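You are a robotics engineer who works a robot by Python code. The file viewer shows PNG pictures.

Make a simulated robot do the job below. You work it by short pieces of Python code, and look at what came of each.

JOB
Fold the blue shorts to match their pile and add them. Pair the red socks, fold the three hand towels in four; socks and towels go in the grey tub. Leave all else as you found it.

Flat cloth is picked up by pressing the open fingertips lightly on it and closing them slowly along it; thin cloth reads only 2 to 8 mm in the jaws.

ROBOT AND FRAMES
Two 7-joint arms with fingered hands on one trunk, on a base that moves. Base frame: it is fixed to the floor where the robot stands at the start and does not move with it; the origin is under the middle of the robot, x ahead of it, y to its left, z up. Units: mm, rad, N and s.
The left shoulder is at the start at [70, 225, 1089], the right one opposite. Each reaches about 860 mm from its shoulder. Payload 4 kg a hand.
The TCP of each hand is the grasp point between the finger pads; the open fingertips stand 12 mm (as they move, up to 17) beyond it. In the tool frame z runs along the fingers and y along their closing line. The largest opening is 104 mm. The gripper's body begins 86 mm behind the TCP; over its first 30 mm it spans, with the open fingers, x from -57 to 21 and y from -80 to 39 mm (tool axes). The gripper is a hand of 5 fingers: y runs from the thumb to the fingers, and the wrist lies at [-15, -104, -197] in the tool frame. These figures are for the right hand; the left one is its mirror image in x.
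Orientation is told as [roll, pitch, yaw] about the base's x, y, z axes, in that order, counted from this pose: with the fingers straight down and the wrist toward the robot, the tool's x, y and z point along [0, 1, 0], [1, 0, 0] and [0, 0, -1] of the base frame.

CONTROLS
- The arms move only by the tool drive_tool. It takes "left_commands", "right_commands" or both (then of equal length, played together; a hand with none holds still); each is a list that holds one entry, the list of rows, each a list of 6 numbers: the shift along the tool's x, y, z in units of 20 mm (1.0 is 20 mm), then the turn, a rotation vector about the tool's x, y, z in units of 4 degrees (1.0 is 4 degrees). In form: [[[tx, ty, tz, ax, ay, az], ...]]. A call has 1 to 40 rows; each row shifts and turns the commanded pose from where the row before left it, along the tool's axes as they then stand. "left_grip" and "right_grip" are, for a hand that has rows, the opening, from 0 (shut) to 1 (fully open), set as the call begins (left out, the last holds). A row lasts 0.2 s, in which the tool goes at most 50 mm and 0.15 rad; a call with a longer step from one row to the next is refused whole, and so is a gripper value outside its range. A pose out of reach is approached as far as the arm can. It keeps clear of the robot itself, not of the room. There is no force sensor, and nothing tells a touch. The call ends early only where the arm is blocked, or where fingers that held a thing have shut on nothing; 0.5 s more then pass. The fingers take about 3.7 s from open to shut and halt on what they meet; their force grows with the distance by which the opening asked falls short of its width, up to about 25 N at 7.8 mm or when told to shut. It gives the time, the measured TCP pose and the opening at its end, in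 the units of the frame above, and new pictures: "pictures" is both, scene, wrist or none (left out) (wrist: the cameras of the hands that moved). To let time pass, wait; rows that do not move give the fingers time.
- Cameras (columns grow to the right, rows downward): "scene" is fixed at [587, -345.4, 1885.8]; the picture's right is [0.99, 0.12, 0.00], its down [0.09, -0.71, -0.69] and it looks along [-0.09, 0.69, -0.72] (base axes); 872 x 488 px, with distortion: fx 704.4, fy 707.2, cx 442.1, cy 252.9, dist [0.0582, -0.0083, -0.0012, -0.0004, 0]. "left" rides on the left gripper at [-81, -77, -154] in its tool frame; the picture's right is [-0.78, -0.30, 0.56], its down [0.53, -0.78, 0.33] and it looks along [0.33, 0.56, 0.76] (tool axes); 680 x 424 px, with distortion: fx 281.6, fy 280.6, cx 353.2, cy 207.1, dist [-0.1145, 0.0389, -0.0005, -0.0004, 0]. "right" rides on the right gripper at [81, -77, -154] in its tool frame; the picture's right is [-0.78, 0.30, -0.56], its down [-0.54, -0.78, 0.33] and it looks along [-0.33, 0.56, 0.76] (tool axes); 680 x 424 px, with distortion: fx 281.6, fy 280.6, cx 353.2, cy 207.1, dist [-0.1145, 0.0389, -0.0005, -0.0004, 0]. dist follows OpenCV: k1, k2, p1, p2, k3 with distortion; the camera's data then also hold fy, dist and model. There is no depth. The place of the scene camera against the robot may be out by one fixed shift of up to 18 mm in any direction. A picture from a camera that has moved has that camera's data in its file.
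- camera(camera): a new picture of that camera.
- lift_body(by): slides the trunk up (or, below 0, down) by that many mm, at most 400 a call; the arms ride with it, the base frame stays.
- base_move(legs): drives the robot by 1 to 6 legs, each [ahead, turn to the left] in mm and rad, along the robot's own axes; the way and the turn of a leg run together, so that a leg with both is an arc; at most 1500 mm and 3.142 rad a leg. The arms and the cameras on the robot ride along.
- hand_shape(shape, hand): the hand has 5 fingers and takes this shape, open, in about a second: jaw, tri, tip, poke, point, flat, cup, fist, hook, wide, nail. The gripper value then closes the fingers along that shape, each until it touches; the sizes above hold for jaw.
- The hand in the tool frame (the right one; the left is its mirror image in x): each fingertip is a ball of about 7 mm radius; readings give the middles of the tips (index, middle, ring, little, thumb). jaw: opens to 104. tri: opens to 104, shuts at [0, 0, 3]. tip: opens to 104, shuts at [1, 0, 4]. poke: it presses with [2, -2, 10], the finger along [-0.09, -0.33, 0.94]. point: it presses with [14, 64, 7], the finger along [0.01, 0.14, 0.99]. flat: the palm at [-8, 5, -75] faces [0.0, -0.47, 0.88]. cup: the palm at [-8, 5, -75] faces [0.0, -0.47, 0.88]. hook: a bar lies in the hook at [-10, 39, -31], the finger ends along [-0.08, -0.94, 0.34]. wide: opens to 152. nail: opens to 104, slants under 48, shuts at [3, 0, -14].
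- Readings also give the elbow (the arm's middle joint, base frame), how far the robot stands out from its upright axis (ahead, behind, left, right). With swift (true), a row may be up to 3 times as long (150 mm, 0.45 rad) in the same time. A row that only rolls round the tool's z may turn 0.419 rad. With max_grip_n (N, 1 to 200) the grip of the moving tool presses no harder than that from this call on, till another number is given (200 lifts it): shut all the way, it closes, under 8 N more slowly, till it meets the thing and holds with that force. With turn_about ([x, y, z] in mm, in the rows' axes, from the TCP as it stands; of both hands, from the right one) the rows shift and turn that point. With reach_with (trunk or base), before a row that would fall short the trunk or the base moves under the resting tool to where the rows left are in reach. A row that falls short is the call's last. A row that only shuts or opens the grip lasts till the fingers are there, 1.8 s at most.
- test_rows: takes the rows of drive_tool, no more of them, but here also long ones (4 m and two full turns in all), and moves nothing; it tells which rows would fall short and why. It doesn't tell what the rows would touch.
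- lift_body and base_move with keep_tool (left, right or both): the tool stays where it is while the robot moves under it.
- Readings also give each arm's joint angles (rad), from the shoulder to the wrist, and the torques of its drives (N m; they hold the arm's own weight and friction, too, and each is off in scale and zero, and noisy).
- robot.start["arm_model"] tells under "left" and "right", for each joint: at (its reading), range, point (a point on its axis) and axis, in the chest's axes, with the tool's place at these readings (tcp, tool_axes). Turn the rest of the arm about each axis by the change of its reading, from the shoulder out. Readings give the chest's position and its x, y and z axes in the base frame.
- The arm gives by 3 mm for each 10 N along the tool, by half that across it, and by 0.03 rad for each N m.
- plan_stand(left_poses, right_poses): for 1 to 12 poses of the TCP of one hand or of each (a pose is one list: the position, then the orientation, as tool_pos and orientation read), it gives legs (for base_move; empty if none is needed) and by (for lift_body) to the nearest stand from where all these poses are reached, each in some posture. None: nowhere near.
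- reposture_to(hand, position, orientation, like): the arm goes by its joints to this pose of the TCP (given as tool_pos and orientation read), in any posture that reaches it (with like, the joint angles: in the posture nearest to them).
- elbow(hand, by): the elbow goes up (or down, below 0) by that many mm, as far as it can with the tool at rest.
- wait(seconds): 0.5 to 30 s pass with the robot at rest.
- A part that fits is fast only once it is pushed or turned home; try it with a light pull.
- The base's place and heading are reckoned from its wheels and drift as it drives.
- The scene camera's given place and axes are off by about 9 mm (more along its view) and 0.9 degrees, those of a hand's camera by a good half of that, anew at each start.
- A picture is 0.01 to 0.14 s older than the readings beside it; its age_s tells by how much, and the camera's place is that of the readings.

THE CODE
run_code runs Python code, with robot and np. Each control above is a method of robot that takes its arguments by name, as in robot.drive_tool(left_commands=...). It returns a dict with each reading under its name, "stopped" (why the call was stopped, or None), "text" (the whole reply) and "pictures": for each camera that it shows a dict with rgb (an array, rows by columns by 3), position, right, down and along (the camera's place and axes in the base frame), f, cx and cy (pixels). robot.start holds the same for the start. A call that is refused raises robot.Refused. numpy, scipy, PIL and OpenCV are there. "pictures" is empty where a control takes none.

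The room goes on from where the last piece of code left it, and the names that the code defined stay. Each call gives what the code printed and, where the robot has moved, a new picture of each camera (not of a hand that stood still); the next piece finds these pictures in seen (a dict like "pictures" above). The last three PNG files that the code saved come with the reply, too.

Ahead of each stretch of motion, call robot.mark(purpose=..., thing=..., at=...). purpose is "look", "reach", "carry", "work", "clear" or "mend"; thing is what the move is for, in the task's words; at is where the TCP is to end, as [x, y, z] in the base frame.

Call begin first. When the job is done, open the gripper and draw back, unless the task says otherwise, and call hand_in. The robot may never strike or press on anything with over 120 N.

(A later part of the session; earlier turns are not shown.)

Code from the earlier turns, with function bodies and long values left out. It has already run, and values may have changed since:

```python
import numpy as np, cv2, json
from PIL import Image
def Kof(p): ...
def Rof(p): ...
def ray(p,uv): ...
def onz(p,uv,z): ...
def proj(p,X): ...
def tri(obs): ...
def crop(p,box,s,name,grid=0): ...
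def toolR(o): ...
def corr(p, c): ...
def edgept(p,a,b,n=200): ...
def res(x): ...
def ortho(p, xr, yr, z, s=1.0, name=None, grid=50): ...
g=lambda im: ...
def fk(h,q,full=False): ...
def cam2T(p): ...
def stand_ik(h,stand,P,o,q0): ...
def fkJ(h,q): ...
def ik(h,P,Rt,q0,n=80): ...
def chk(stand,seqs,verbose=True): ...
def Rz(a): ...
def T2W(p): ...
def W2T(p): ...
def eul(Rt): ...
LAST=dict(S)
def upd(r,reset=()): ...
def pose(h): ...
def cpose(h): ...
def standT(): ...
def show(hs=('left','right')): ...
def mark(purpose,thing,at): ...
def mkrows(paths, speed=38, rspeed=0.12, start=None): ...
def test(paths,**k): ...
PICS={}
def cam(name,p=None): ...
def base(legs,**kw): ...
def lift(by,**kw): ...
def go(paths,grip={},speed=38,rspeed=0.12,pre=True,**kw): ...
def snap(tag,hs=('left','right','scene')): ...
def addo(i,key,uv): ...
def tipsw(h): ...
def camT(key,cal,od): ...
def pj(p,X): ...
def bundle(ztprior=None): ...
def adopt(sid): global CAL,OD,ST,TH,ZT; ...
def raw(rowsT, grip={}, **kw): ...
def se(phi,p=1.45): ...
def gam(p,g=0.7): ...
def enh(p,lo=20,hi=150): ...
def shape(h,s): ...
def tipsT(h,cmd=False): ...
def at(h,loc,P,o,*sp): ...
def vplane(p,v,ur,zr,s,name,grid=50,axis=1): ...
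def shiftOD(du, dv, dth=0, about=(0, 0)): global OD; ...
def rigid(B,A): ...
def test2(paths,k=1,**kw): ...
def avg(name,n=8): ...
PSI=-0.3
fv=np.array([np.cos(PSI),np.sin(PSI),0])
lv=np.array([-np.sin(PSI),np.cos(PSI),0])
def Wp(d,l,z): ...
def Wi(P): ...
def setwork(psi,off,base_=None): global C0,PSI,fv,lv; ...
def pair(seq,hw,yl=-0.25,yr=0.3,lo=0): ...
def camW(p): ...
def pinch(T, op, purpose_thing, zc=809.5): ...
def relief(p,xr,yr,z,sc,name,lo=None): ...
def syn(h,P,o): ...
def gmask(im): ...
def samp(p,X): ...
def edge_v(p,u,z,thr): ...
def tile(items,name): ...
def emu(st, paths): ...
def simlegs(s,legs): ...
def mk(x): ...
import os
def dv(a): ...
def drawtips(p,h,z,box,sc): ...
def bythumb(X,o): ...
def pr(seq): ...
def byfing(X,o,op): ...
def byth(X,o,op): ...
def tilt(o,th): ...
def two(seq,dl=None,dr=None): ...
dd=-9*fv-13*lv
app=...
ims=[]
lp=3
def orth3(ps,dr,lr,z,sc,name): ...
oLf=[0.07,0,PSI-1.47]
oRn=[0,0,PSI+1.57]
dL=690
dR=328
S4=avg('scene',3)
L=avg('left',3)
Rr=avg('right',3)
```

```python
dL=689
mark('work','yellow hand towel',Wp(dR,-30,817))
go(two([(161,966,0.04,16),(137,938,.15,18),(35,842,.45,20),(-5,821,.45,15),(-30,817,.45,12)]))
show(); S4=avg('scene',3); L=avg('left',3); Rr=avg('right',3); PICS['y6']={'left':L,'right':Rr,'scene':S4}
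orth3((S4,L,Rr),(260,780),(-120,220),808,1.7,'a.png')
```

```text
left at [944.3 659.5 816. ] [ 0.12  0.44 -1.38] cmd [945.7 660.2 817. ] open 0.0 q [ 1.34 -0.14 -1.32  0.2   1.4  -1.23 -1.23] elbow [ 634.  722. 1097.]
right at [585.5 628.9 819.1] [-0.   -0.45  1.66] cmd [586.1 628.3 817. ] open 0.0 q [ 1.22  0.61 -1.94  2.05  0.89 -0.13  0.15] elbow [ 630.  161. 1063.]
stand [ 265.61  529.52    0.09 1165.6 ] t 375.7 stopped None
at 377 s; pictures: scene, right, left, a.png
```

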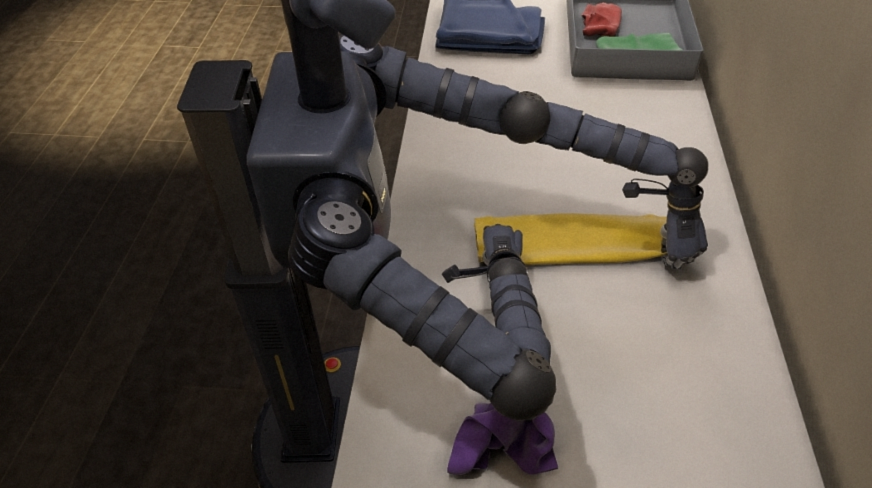

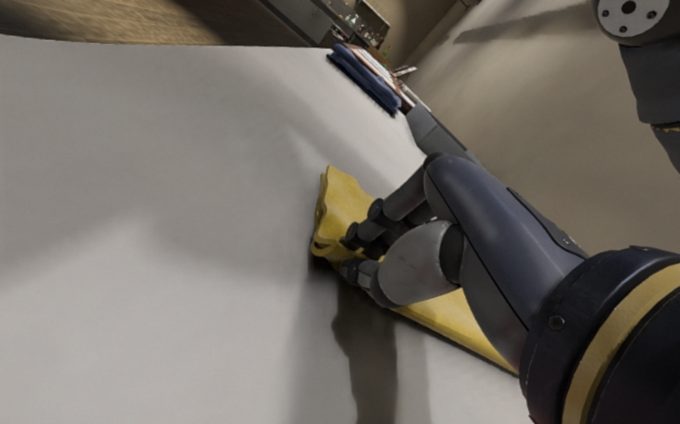

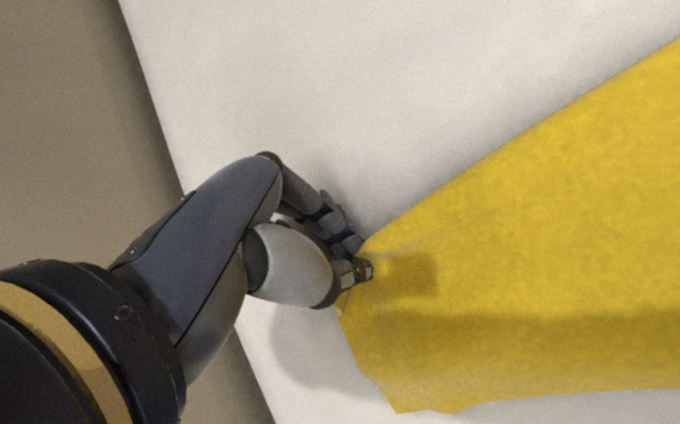

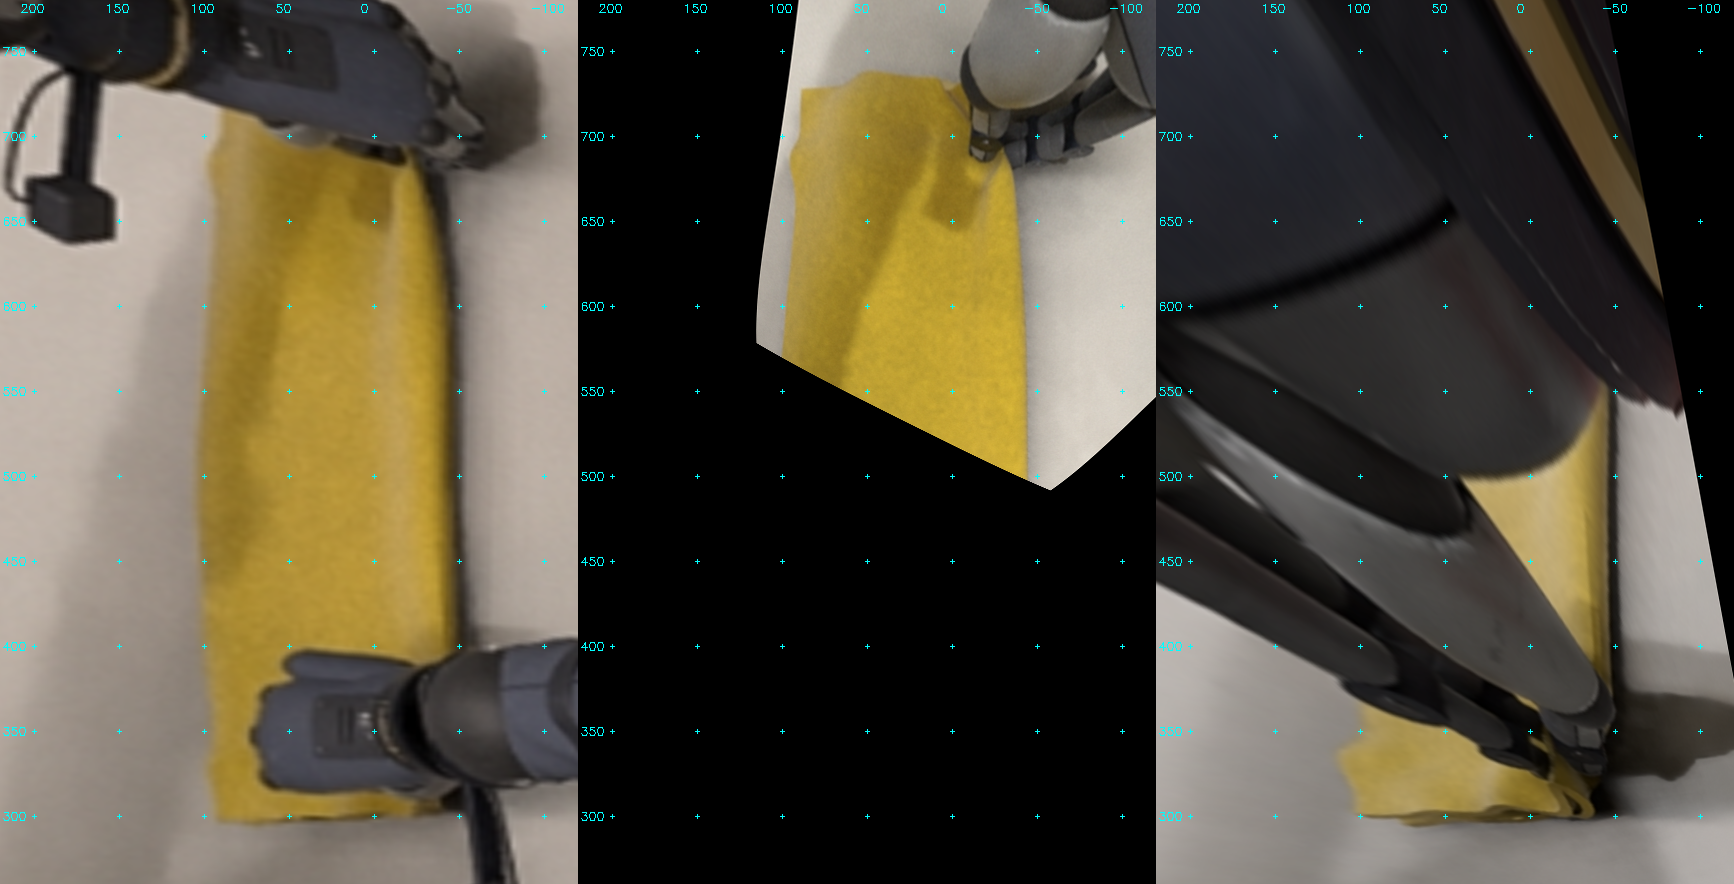

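```python
L=avg('left',10); Rr=avg('right',10); S4=avg('scene',10)
tile([(gam(Rr,0.6),(290,150,400,280),8),(gam(L,0.8),(320,280,520,424),4)],'a.png')
crop(gam(S4,0.8),(465,195,700,285),7,'b.png',20)
```

```text
at 377 s; pictures: a.png, b.png
```

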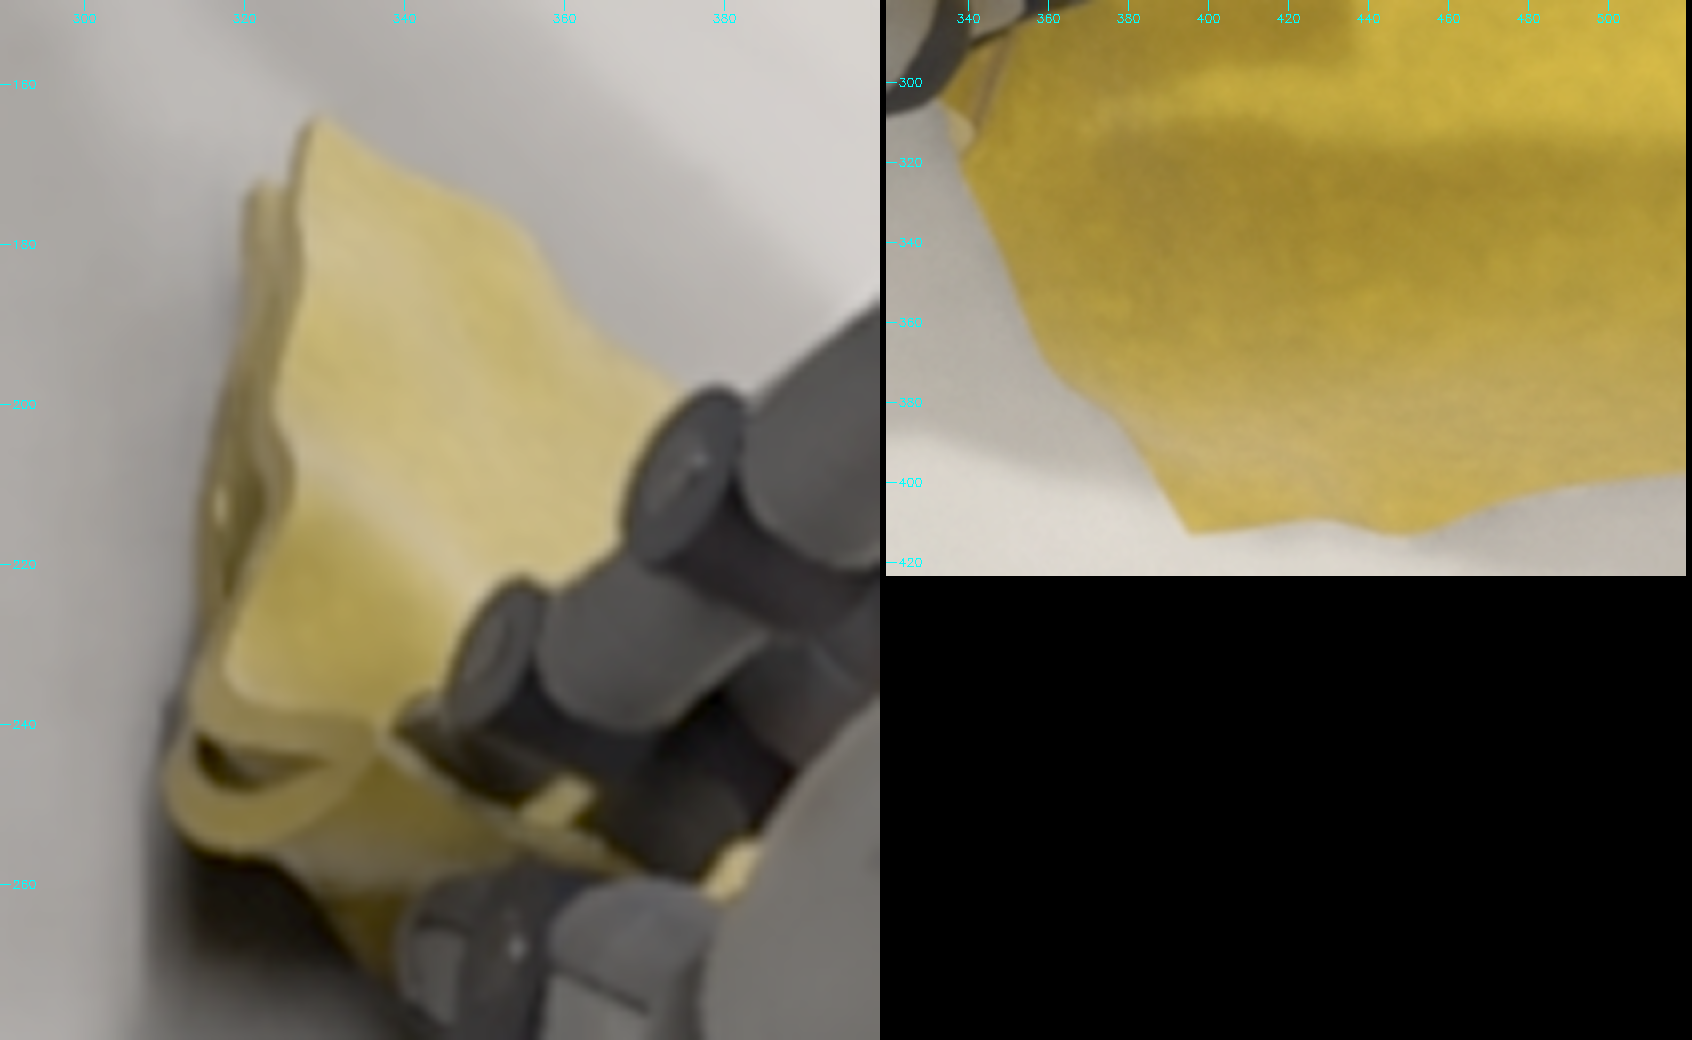

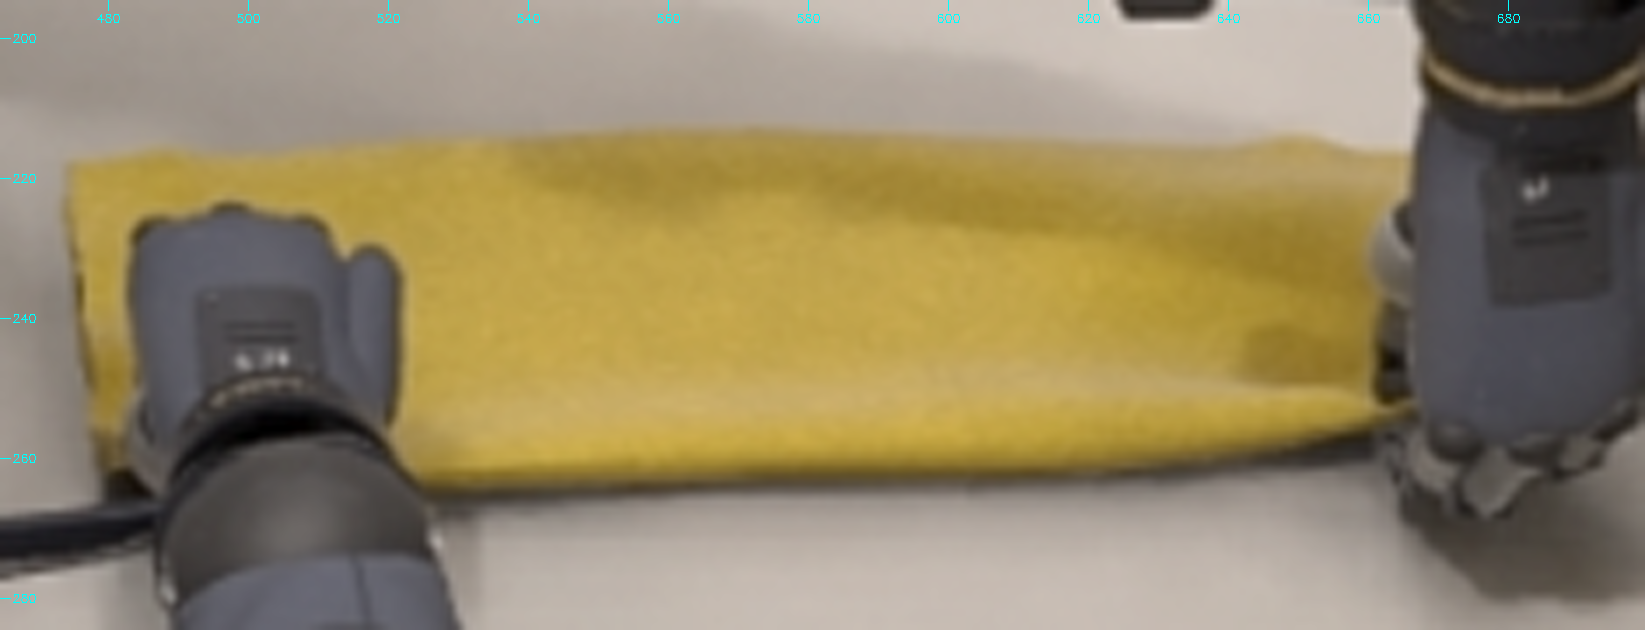

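```python
print('top',Wi(tri([(Rr,(329,164)),(S4,(474,217.5))])[0]),Wi(onz(Rr,(329,164),811)),'under',Wi(onz(Rr,(321.5,172.5),804)))
print('far top corner',Wi(onz(L,(395.5,412.5),804)),Wi(onz(L,(395.5,412.5),811)))
def flat(p,sig=25,g=6):
    q=dict(p); im=p['rgb'].astype(np.float32); b=im[...,2]/(im[...,0]+1); q['rgb']=np.repeat(np.clip((b-0.1)*500,0,255).astype(np.uint8)[...,None],3,2); return q
orth3((flat(S4),flat(L)),(260,780),(-80,140),810,2.4,'a.png')
```

```text
top [296.96  85.58 815.04] [299.58  94.47 811.  ] under [296.65  81.64 804.  ]
far top corner [730.72  90.9  804.  ] [725.04  86.01 811.  ]
at 377 s; pictures: a.png
```

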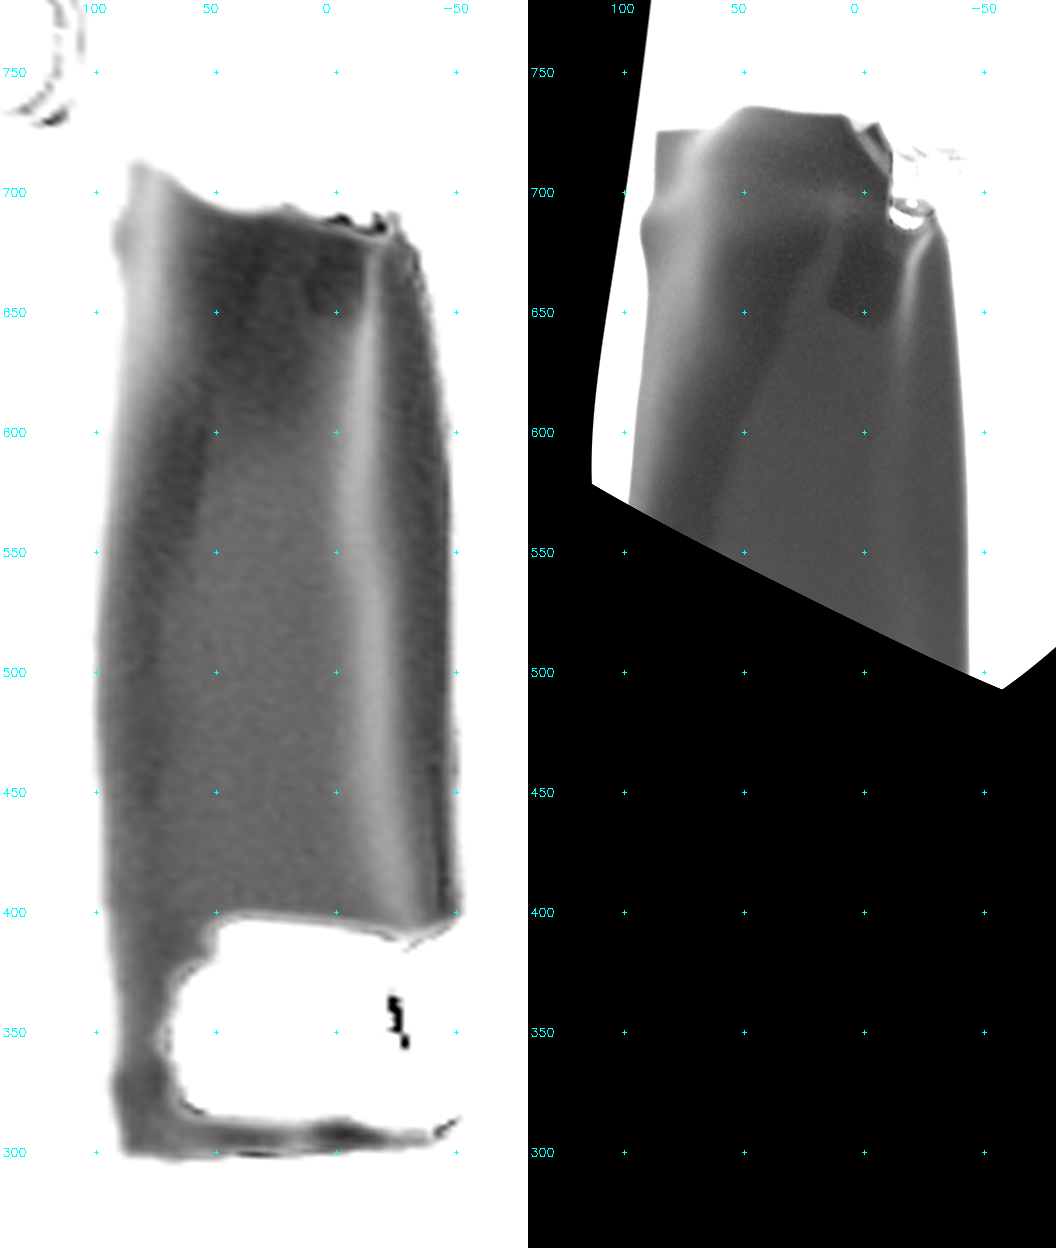

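```python
def stretch(p,lo,hi,ch=0):
    q=dict(p); im=cv2.GaussianBlur(p['rgb'][...,ch].astype(np.float32),(0,0),0.8); q['rgb']=np.repeat(np.clip((im-lo)*255/(hi-lo),0,255).astype(np.uint8)[...,None],3,2); return q
ims=[]
for p,lo,hi in ((S4,135,200),(L,135,215)):
    ortho(camW(stretch(p,lo,hi)),(520,760),(-60,120),811,4.5,'t.png',20); ims.append(np.array(Image.open('t.png')))
os.remove('t.png'); Image.fromarray(np.hstack(ims)).save('a.png'); print(camW(L)['position'],camW(S4)['position'])
```

```text
[588.46 -31.46 979.42] [  235.3  -1035.12  1882.6 ]
at 377 s; pictures: a.png
```

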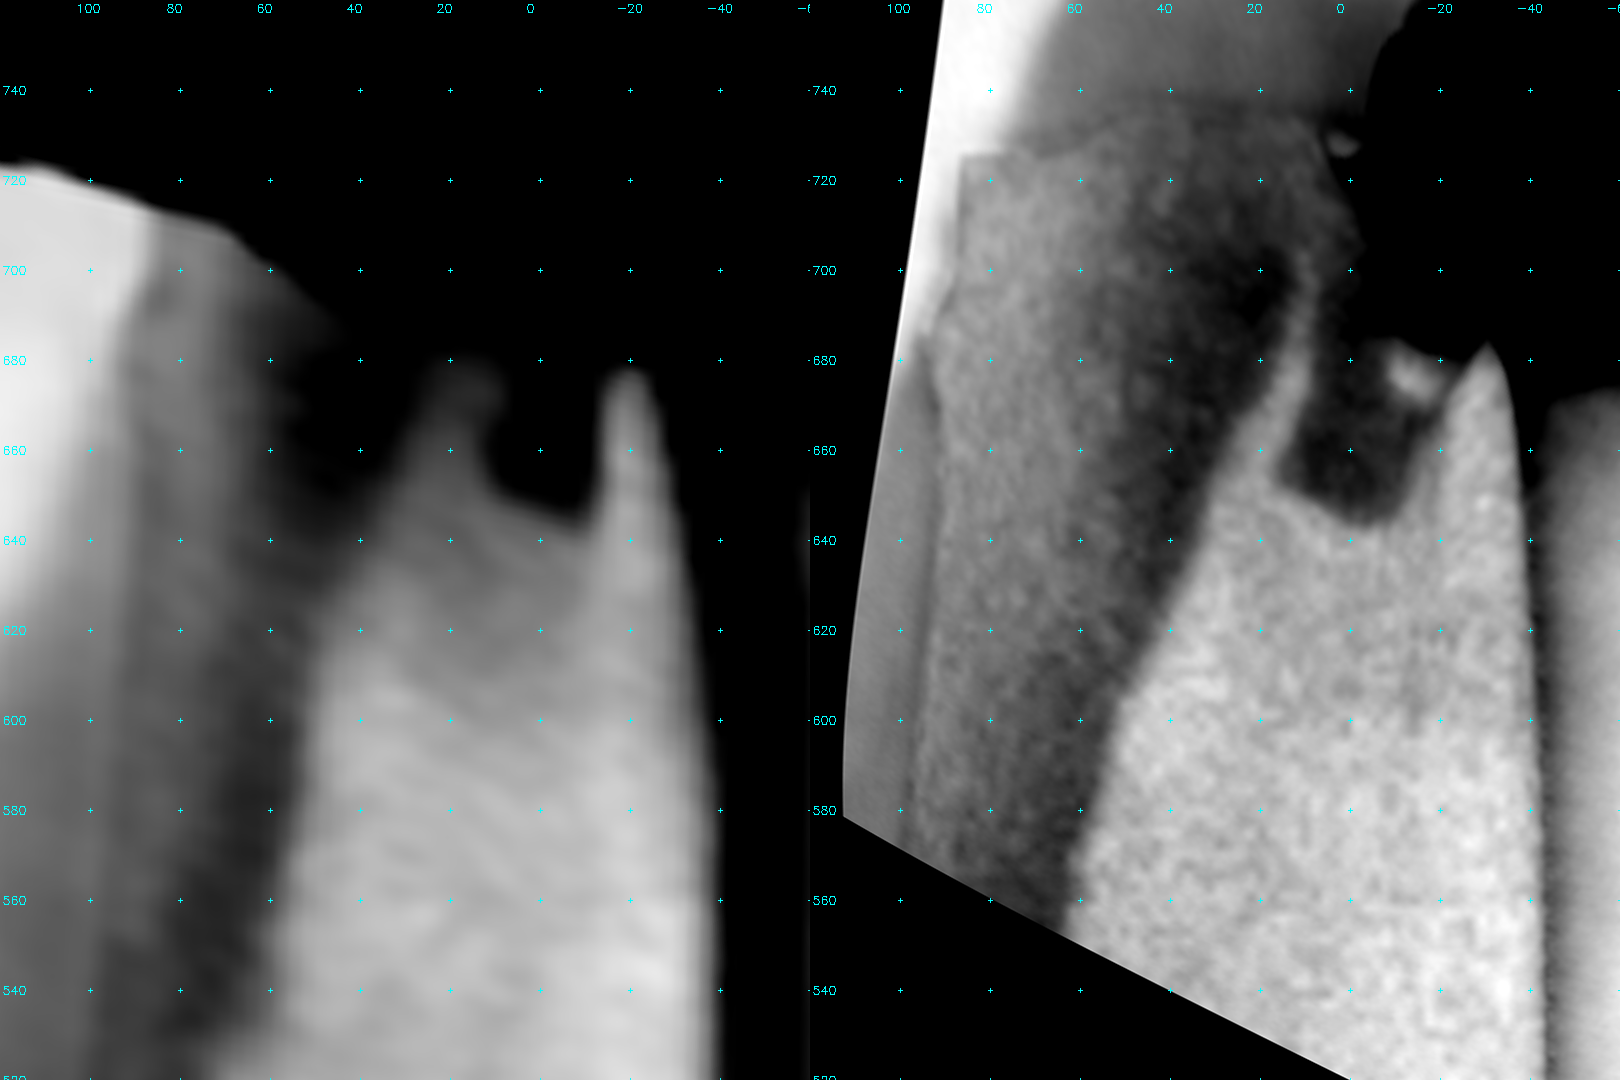

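```python
seq1=[(-15,850,.35,16),(55,945,.15,24),(130,978,0.03,22),(190,972,0,16)]
seq2=[(160,957,0.05,14),(125,945,.12,14),(88,930,.2,14)]
seq3=[(52,900,.3,16),(12,850,.42,16),(-16,823,.45,14),(-32,817,.45,10)]
if test2(two(seq1+seq2+seq3)):
    mark('mend','yellow hand towel',Wp(dR,-32,817))
    go(two(seq1)); Sa=cam('scene'); Ra=cam('right')
    go(two(seq2)); Sb=avg('scene',3); Rb=avg('right',3); Lb=avg('left',3)
    tile([(gam(Sa,0.8),(460,110,710,220),3.3),(gam(Sb,0.8),(460,130,710,240),3.3)],'a.png')
    tile([(gam(Rb,0.7),(220,200,540,424),2.6),(gam(Lb,0.8),(300,180,680,424),2.2)],'b.png')
```

```text
35 rows: every row is in reach
at 384 s; pictures: scene, right, left, a.png, b.png
```

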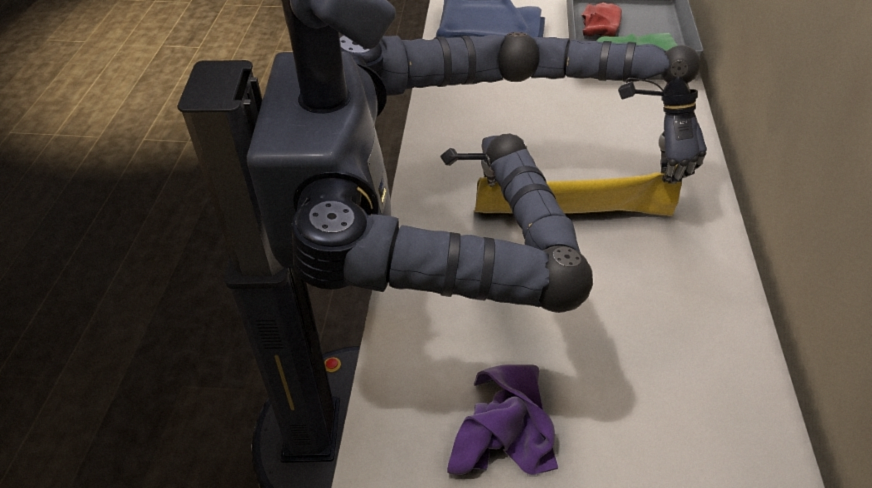

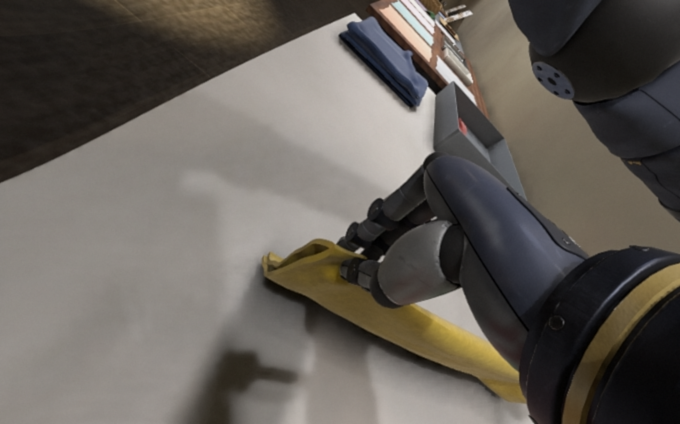

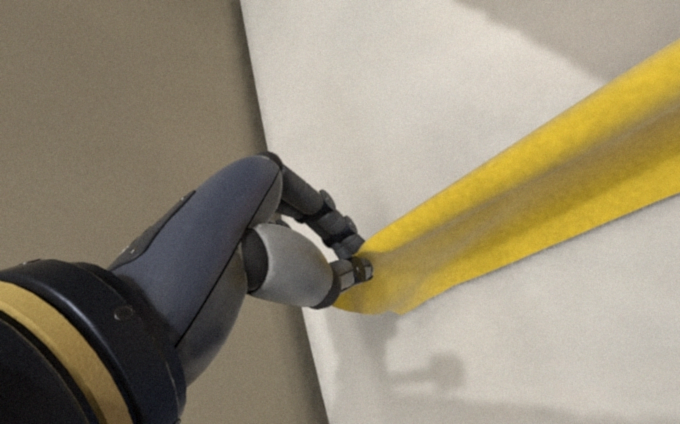

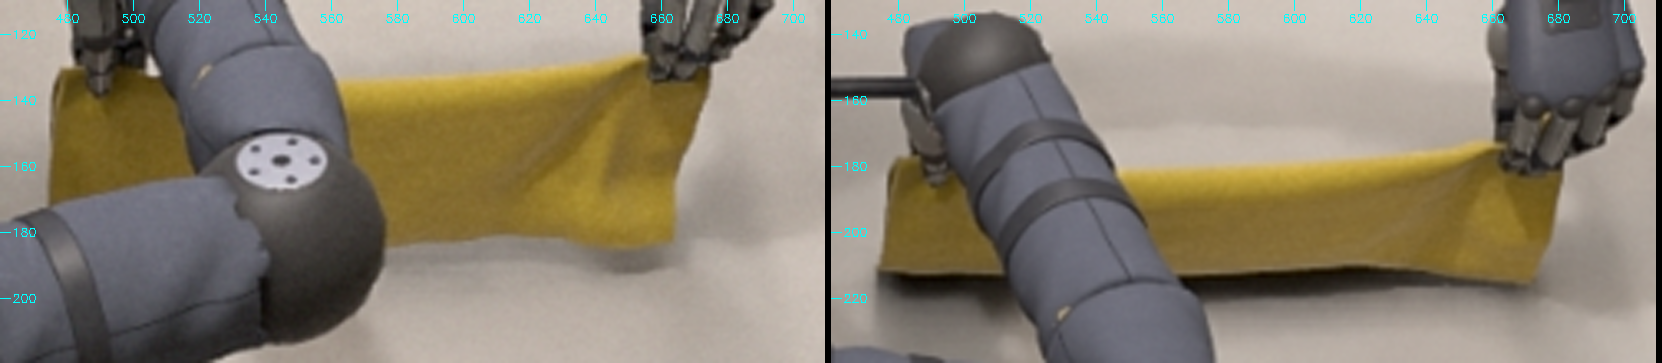

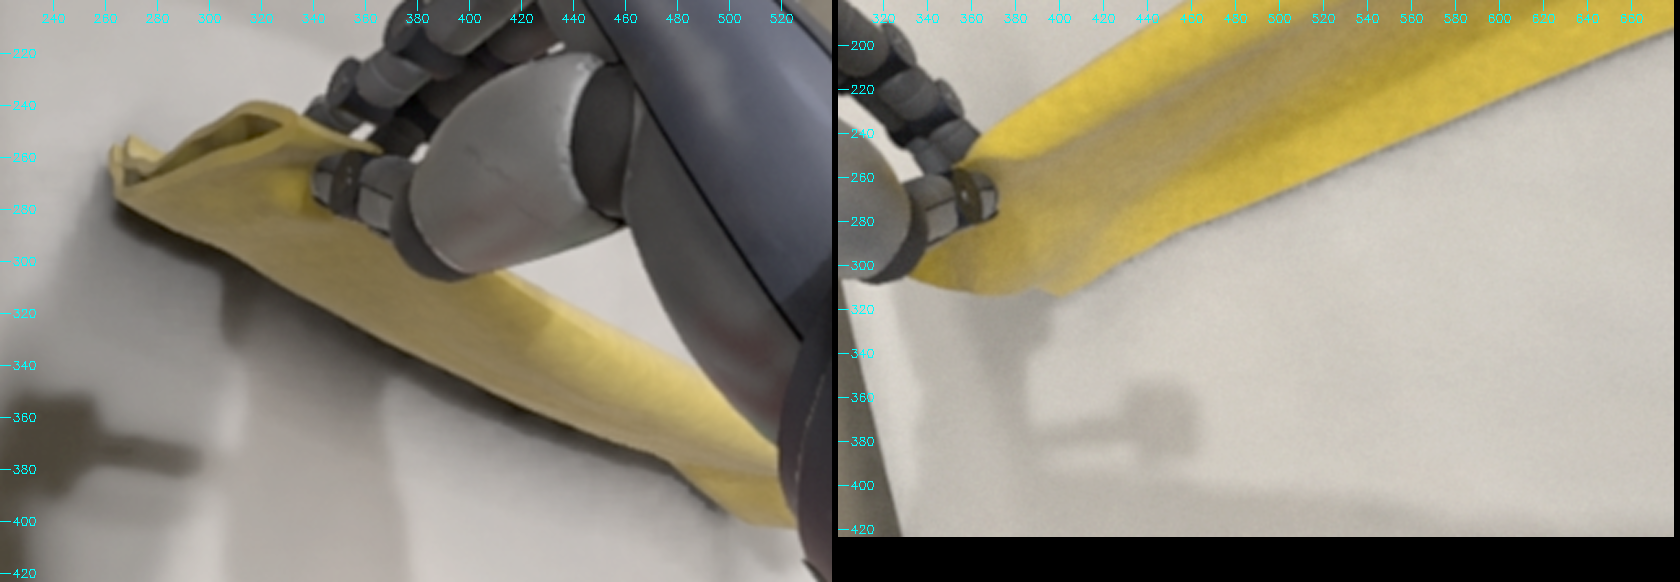

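```python
def two2(seq):
    out={'left':[],'right':[]}
    for lL,zL,tL,lR,zR,tR,sp in seq:
        dd=np.sqrt(362**2-(zL-zR)**2-(lL-lR)**2)
        out['left'].append((Wp(dR+dd,lL,zL),tilt(oLf,tL),sp)); out['right'].append((Wp(dR,lR,zR),tilt(oRn,tR),sp))
    return out
sA=[(75,955,.3,68,912,.28,12),(40,945,.42,35,880,.38,14),(18,925,.45,10,850,.42,12)]
sB=[(-8,880,.45,-15,826,.45,14),(-25,835,.45,-28,818,.45,14),(-32,817,.45,-32,817,.45,10)]
if test2(two2(sA+sB)):
    go(two2(sA)); Sb=avg('scene',3); Rb=avg('right',3); Lb=avg('left',3)
    crop(gam(Sb,0.8),(460,140,720,280),6,'a.png',20)
    tile([(gam(Rb,0.7),(220,170,540,424),2.6),(gam(Lb,0.8),(300,180,680,424),2.2)],'b.png')
```

```text
19 rows: every row is in reach
at 387 s; pictures: scene, right, left, a.png, b.png
```

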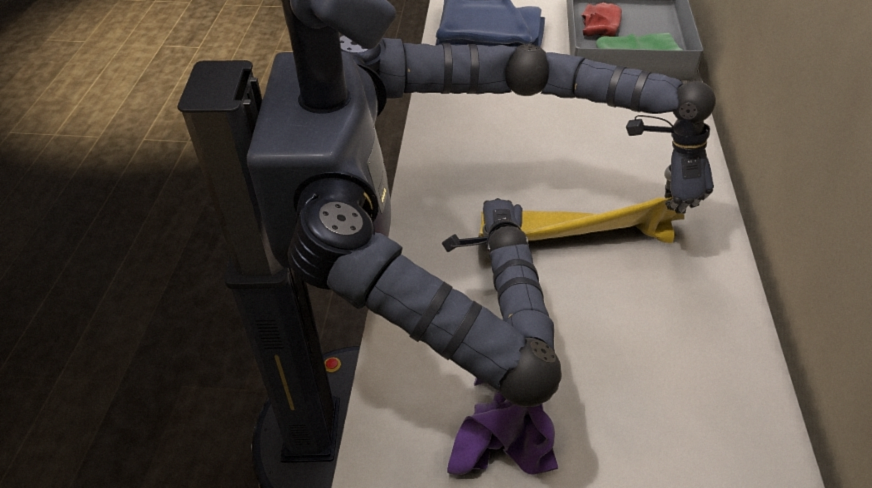

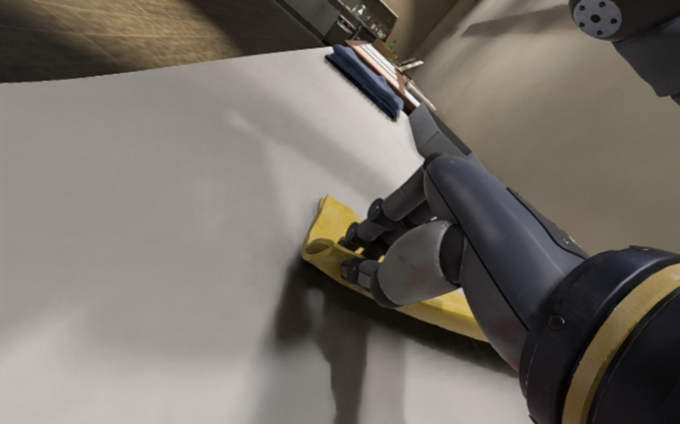

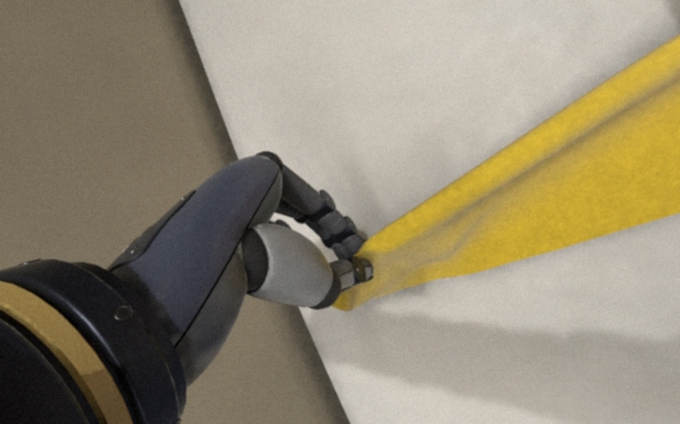

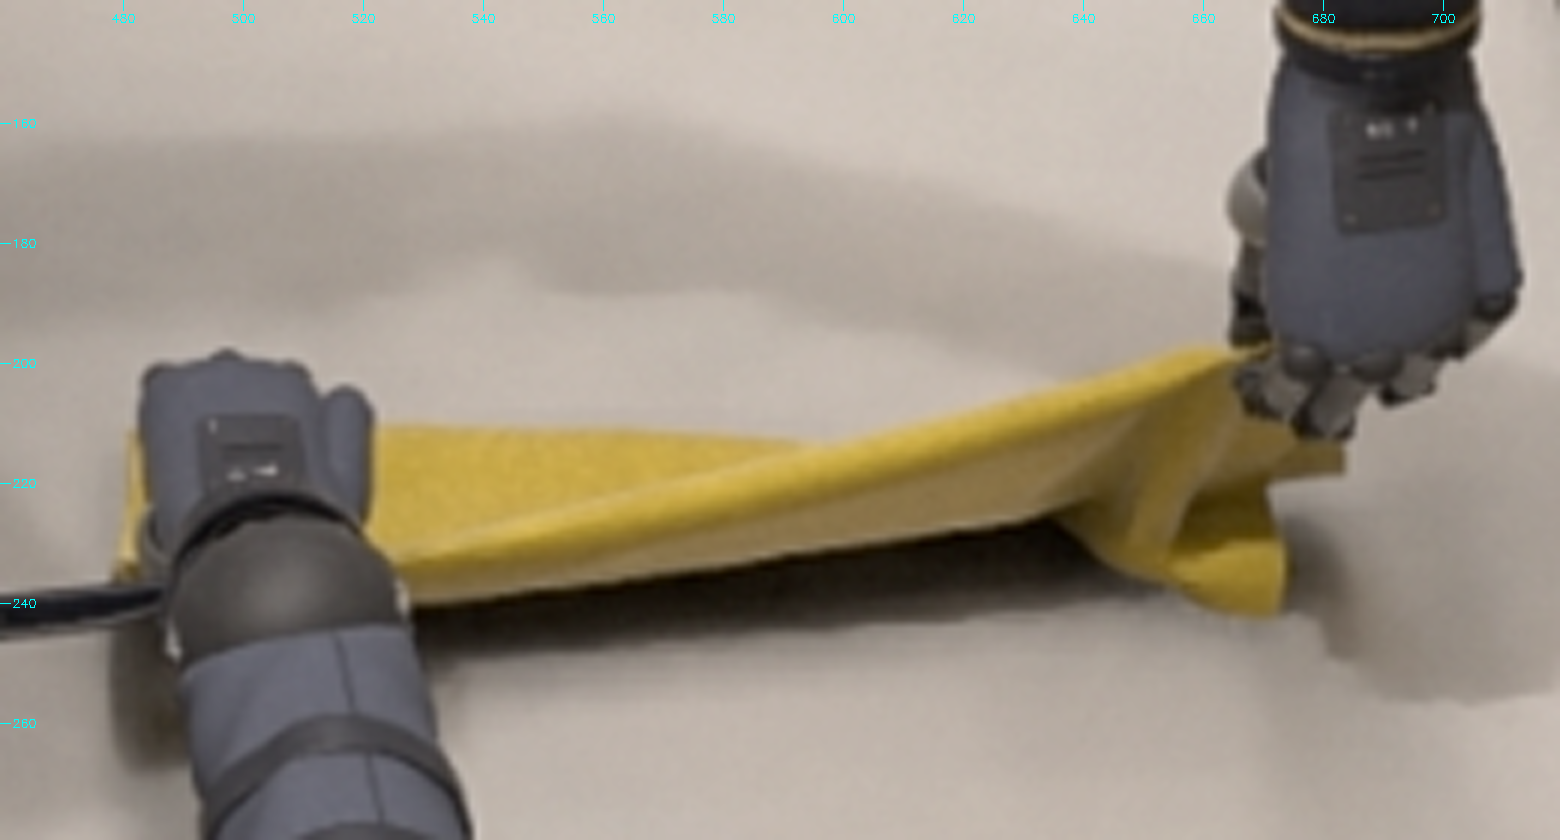

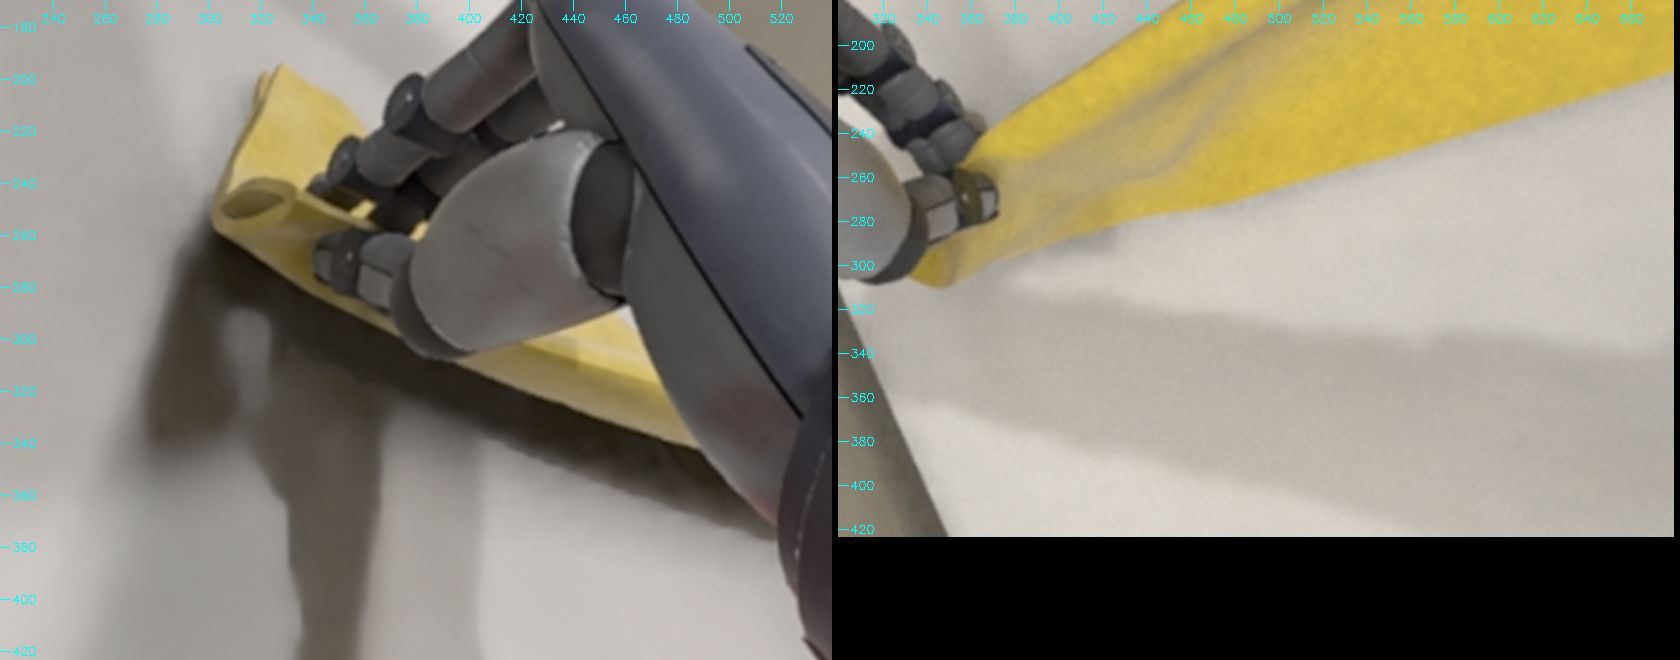

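```python
sB=[(-12,905,.42,-12,830,.45,14),(-28,860,.42,-28,818,.45,14),(-33,817,.42,-33,817,.45,12)]
mark('work','yellow hand towel',Wp(dR,-33,817))
go(two2(sB))
mark('clear','yellow hand towel',Wp(dR,-48,850))
rel=[-3*lv]*4+[-2*lv+[0,0,5],[0,0,12],[0,0,18]]
raw({'left':rel,'right':rel},grip={'left':28,'right':28})
show(); S4=avg('scene',5); L=avg('left',5); Rr=avg('right',5)
orth3((S4,L,Rr),(260,780),(-120,220),810,1.7,'a.png'); tile([(gam(Rr,0.6),(270,150,420,300),5),(gam(L,0.8),(300,200,540,424),3.4)],'b.png')
```

```text
clock: 391.4
left_tool_pos: [921.6, 701.4, 819.0]
left_orientation: [0.122, 0.421, -1.325]
left_opening: 30.6
left_shape: jaw
left_fingertips: [[-6.0, 19.4, 2.6], [10.9, 21.2, 4.2], [28.0, 21.7, 0.7], [42.3, 23.3, -12.2], [0.3, -24.3, 3.0]]
left_joint angles: [1.395, -0.194, -2.039, 0.101, 2.173, -1.183, -1.293]
left_joint torques: [15.5, -1.03, 1.29, -1.98, 0.86, 0.13, -0.01]
left_elbow: [606.0, 741.0, 1099.0]
left hand out of reach, approached as far as the arm can: row 3 (row 3: the arm is stretched; short by 4.0 mm and 0.0 rad)
right_tool_pos: [563.0, 648.7, 818.4]
right_orientation: [0.0, -0.454, 1.712]
right_opening: 32.2
right_shape: jaw
right_fingertips: [[5.9, 21.5, 3.8], [-10.7, 21.8, 4.3], [-27.4, 21.0, 0.9], [-41.8, 23.6, -12.1], [0.9, -18.9, 1.0]]
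right_joint angles: [1.253, 0.641, -1.972, 2.063, 0.986, -0.101, 0.052]
right_joint torques: [10.82, 1.24, 3.35, 3.49, -0.05, -0.27, -0.11]
right_elbow: [629.0, 187.0, 1071.0]
left joints allow a turn about the tool's z of: [0.0, 0.0]
right joints allow a turn about the tool's z of: [2.269, -2.269]
trunk travel left (down, up): [-660.0, 280.0]
robot x, y, heading: [247.3, 545.8, 0.136]
stands out: [750.0, 270.0, 310.0, 480.0]
chest position: [244.7, 545.0, 1164.1]
chest axes: [[0.9903, 0.1392, 0.0008], [-0.1392, 0.9903, -0.0005], [-0.0009, 0.0004, 1.0]]
left at [946.5 653.  819. ] [ 0.12  0.42 -1.37] cmd [948.2 643.4 852. ] open 30.6 q [ 1.4  -0.19 -2.04  0.1   2.17 -1.18 -1.29] elbow [ 633.  707. 1099.]
right at [585.8 617.3 818.4] [-0.   -0.45  1.66] cmd [587.6 611.3 852. ] open 32.2 q [ 1.25  0.64 -1.97  2.06  0.99 -0.1   0.05] elbow [ 630.  153. 1071.]
stand [ 265.61  529.52    0.09 1164.1 ] t 391.4 stopped None
at 391 s; pictures: scene, right, left, a.png, b.png
```

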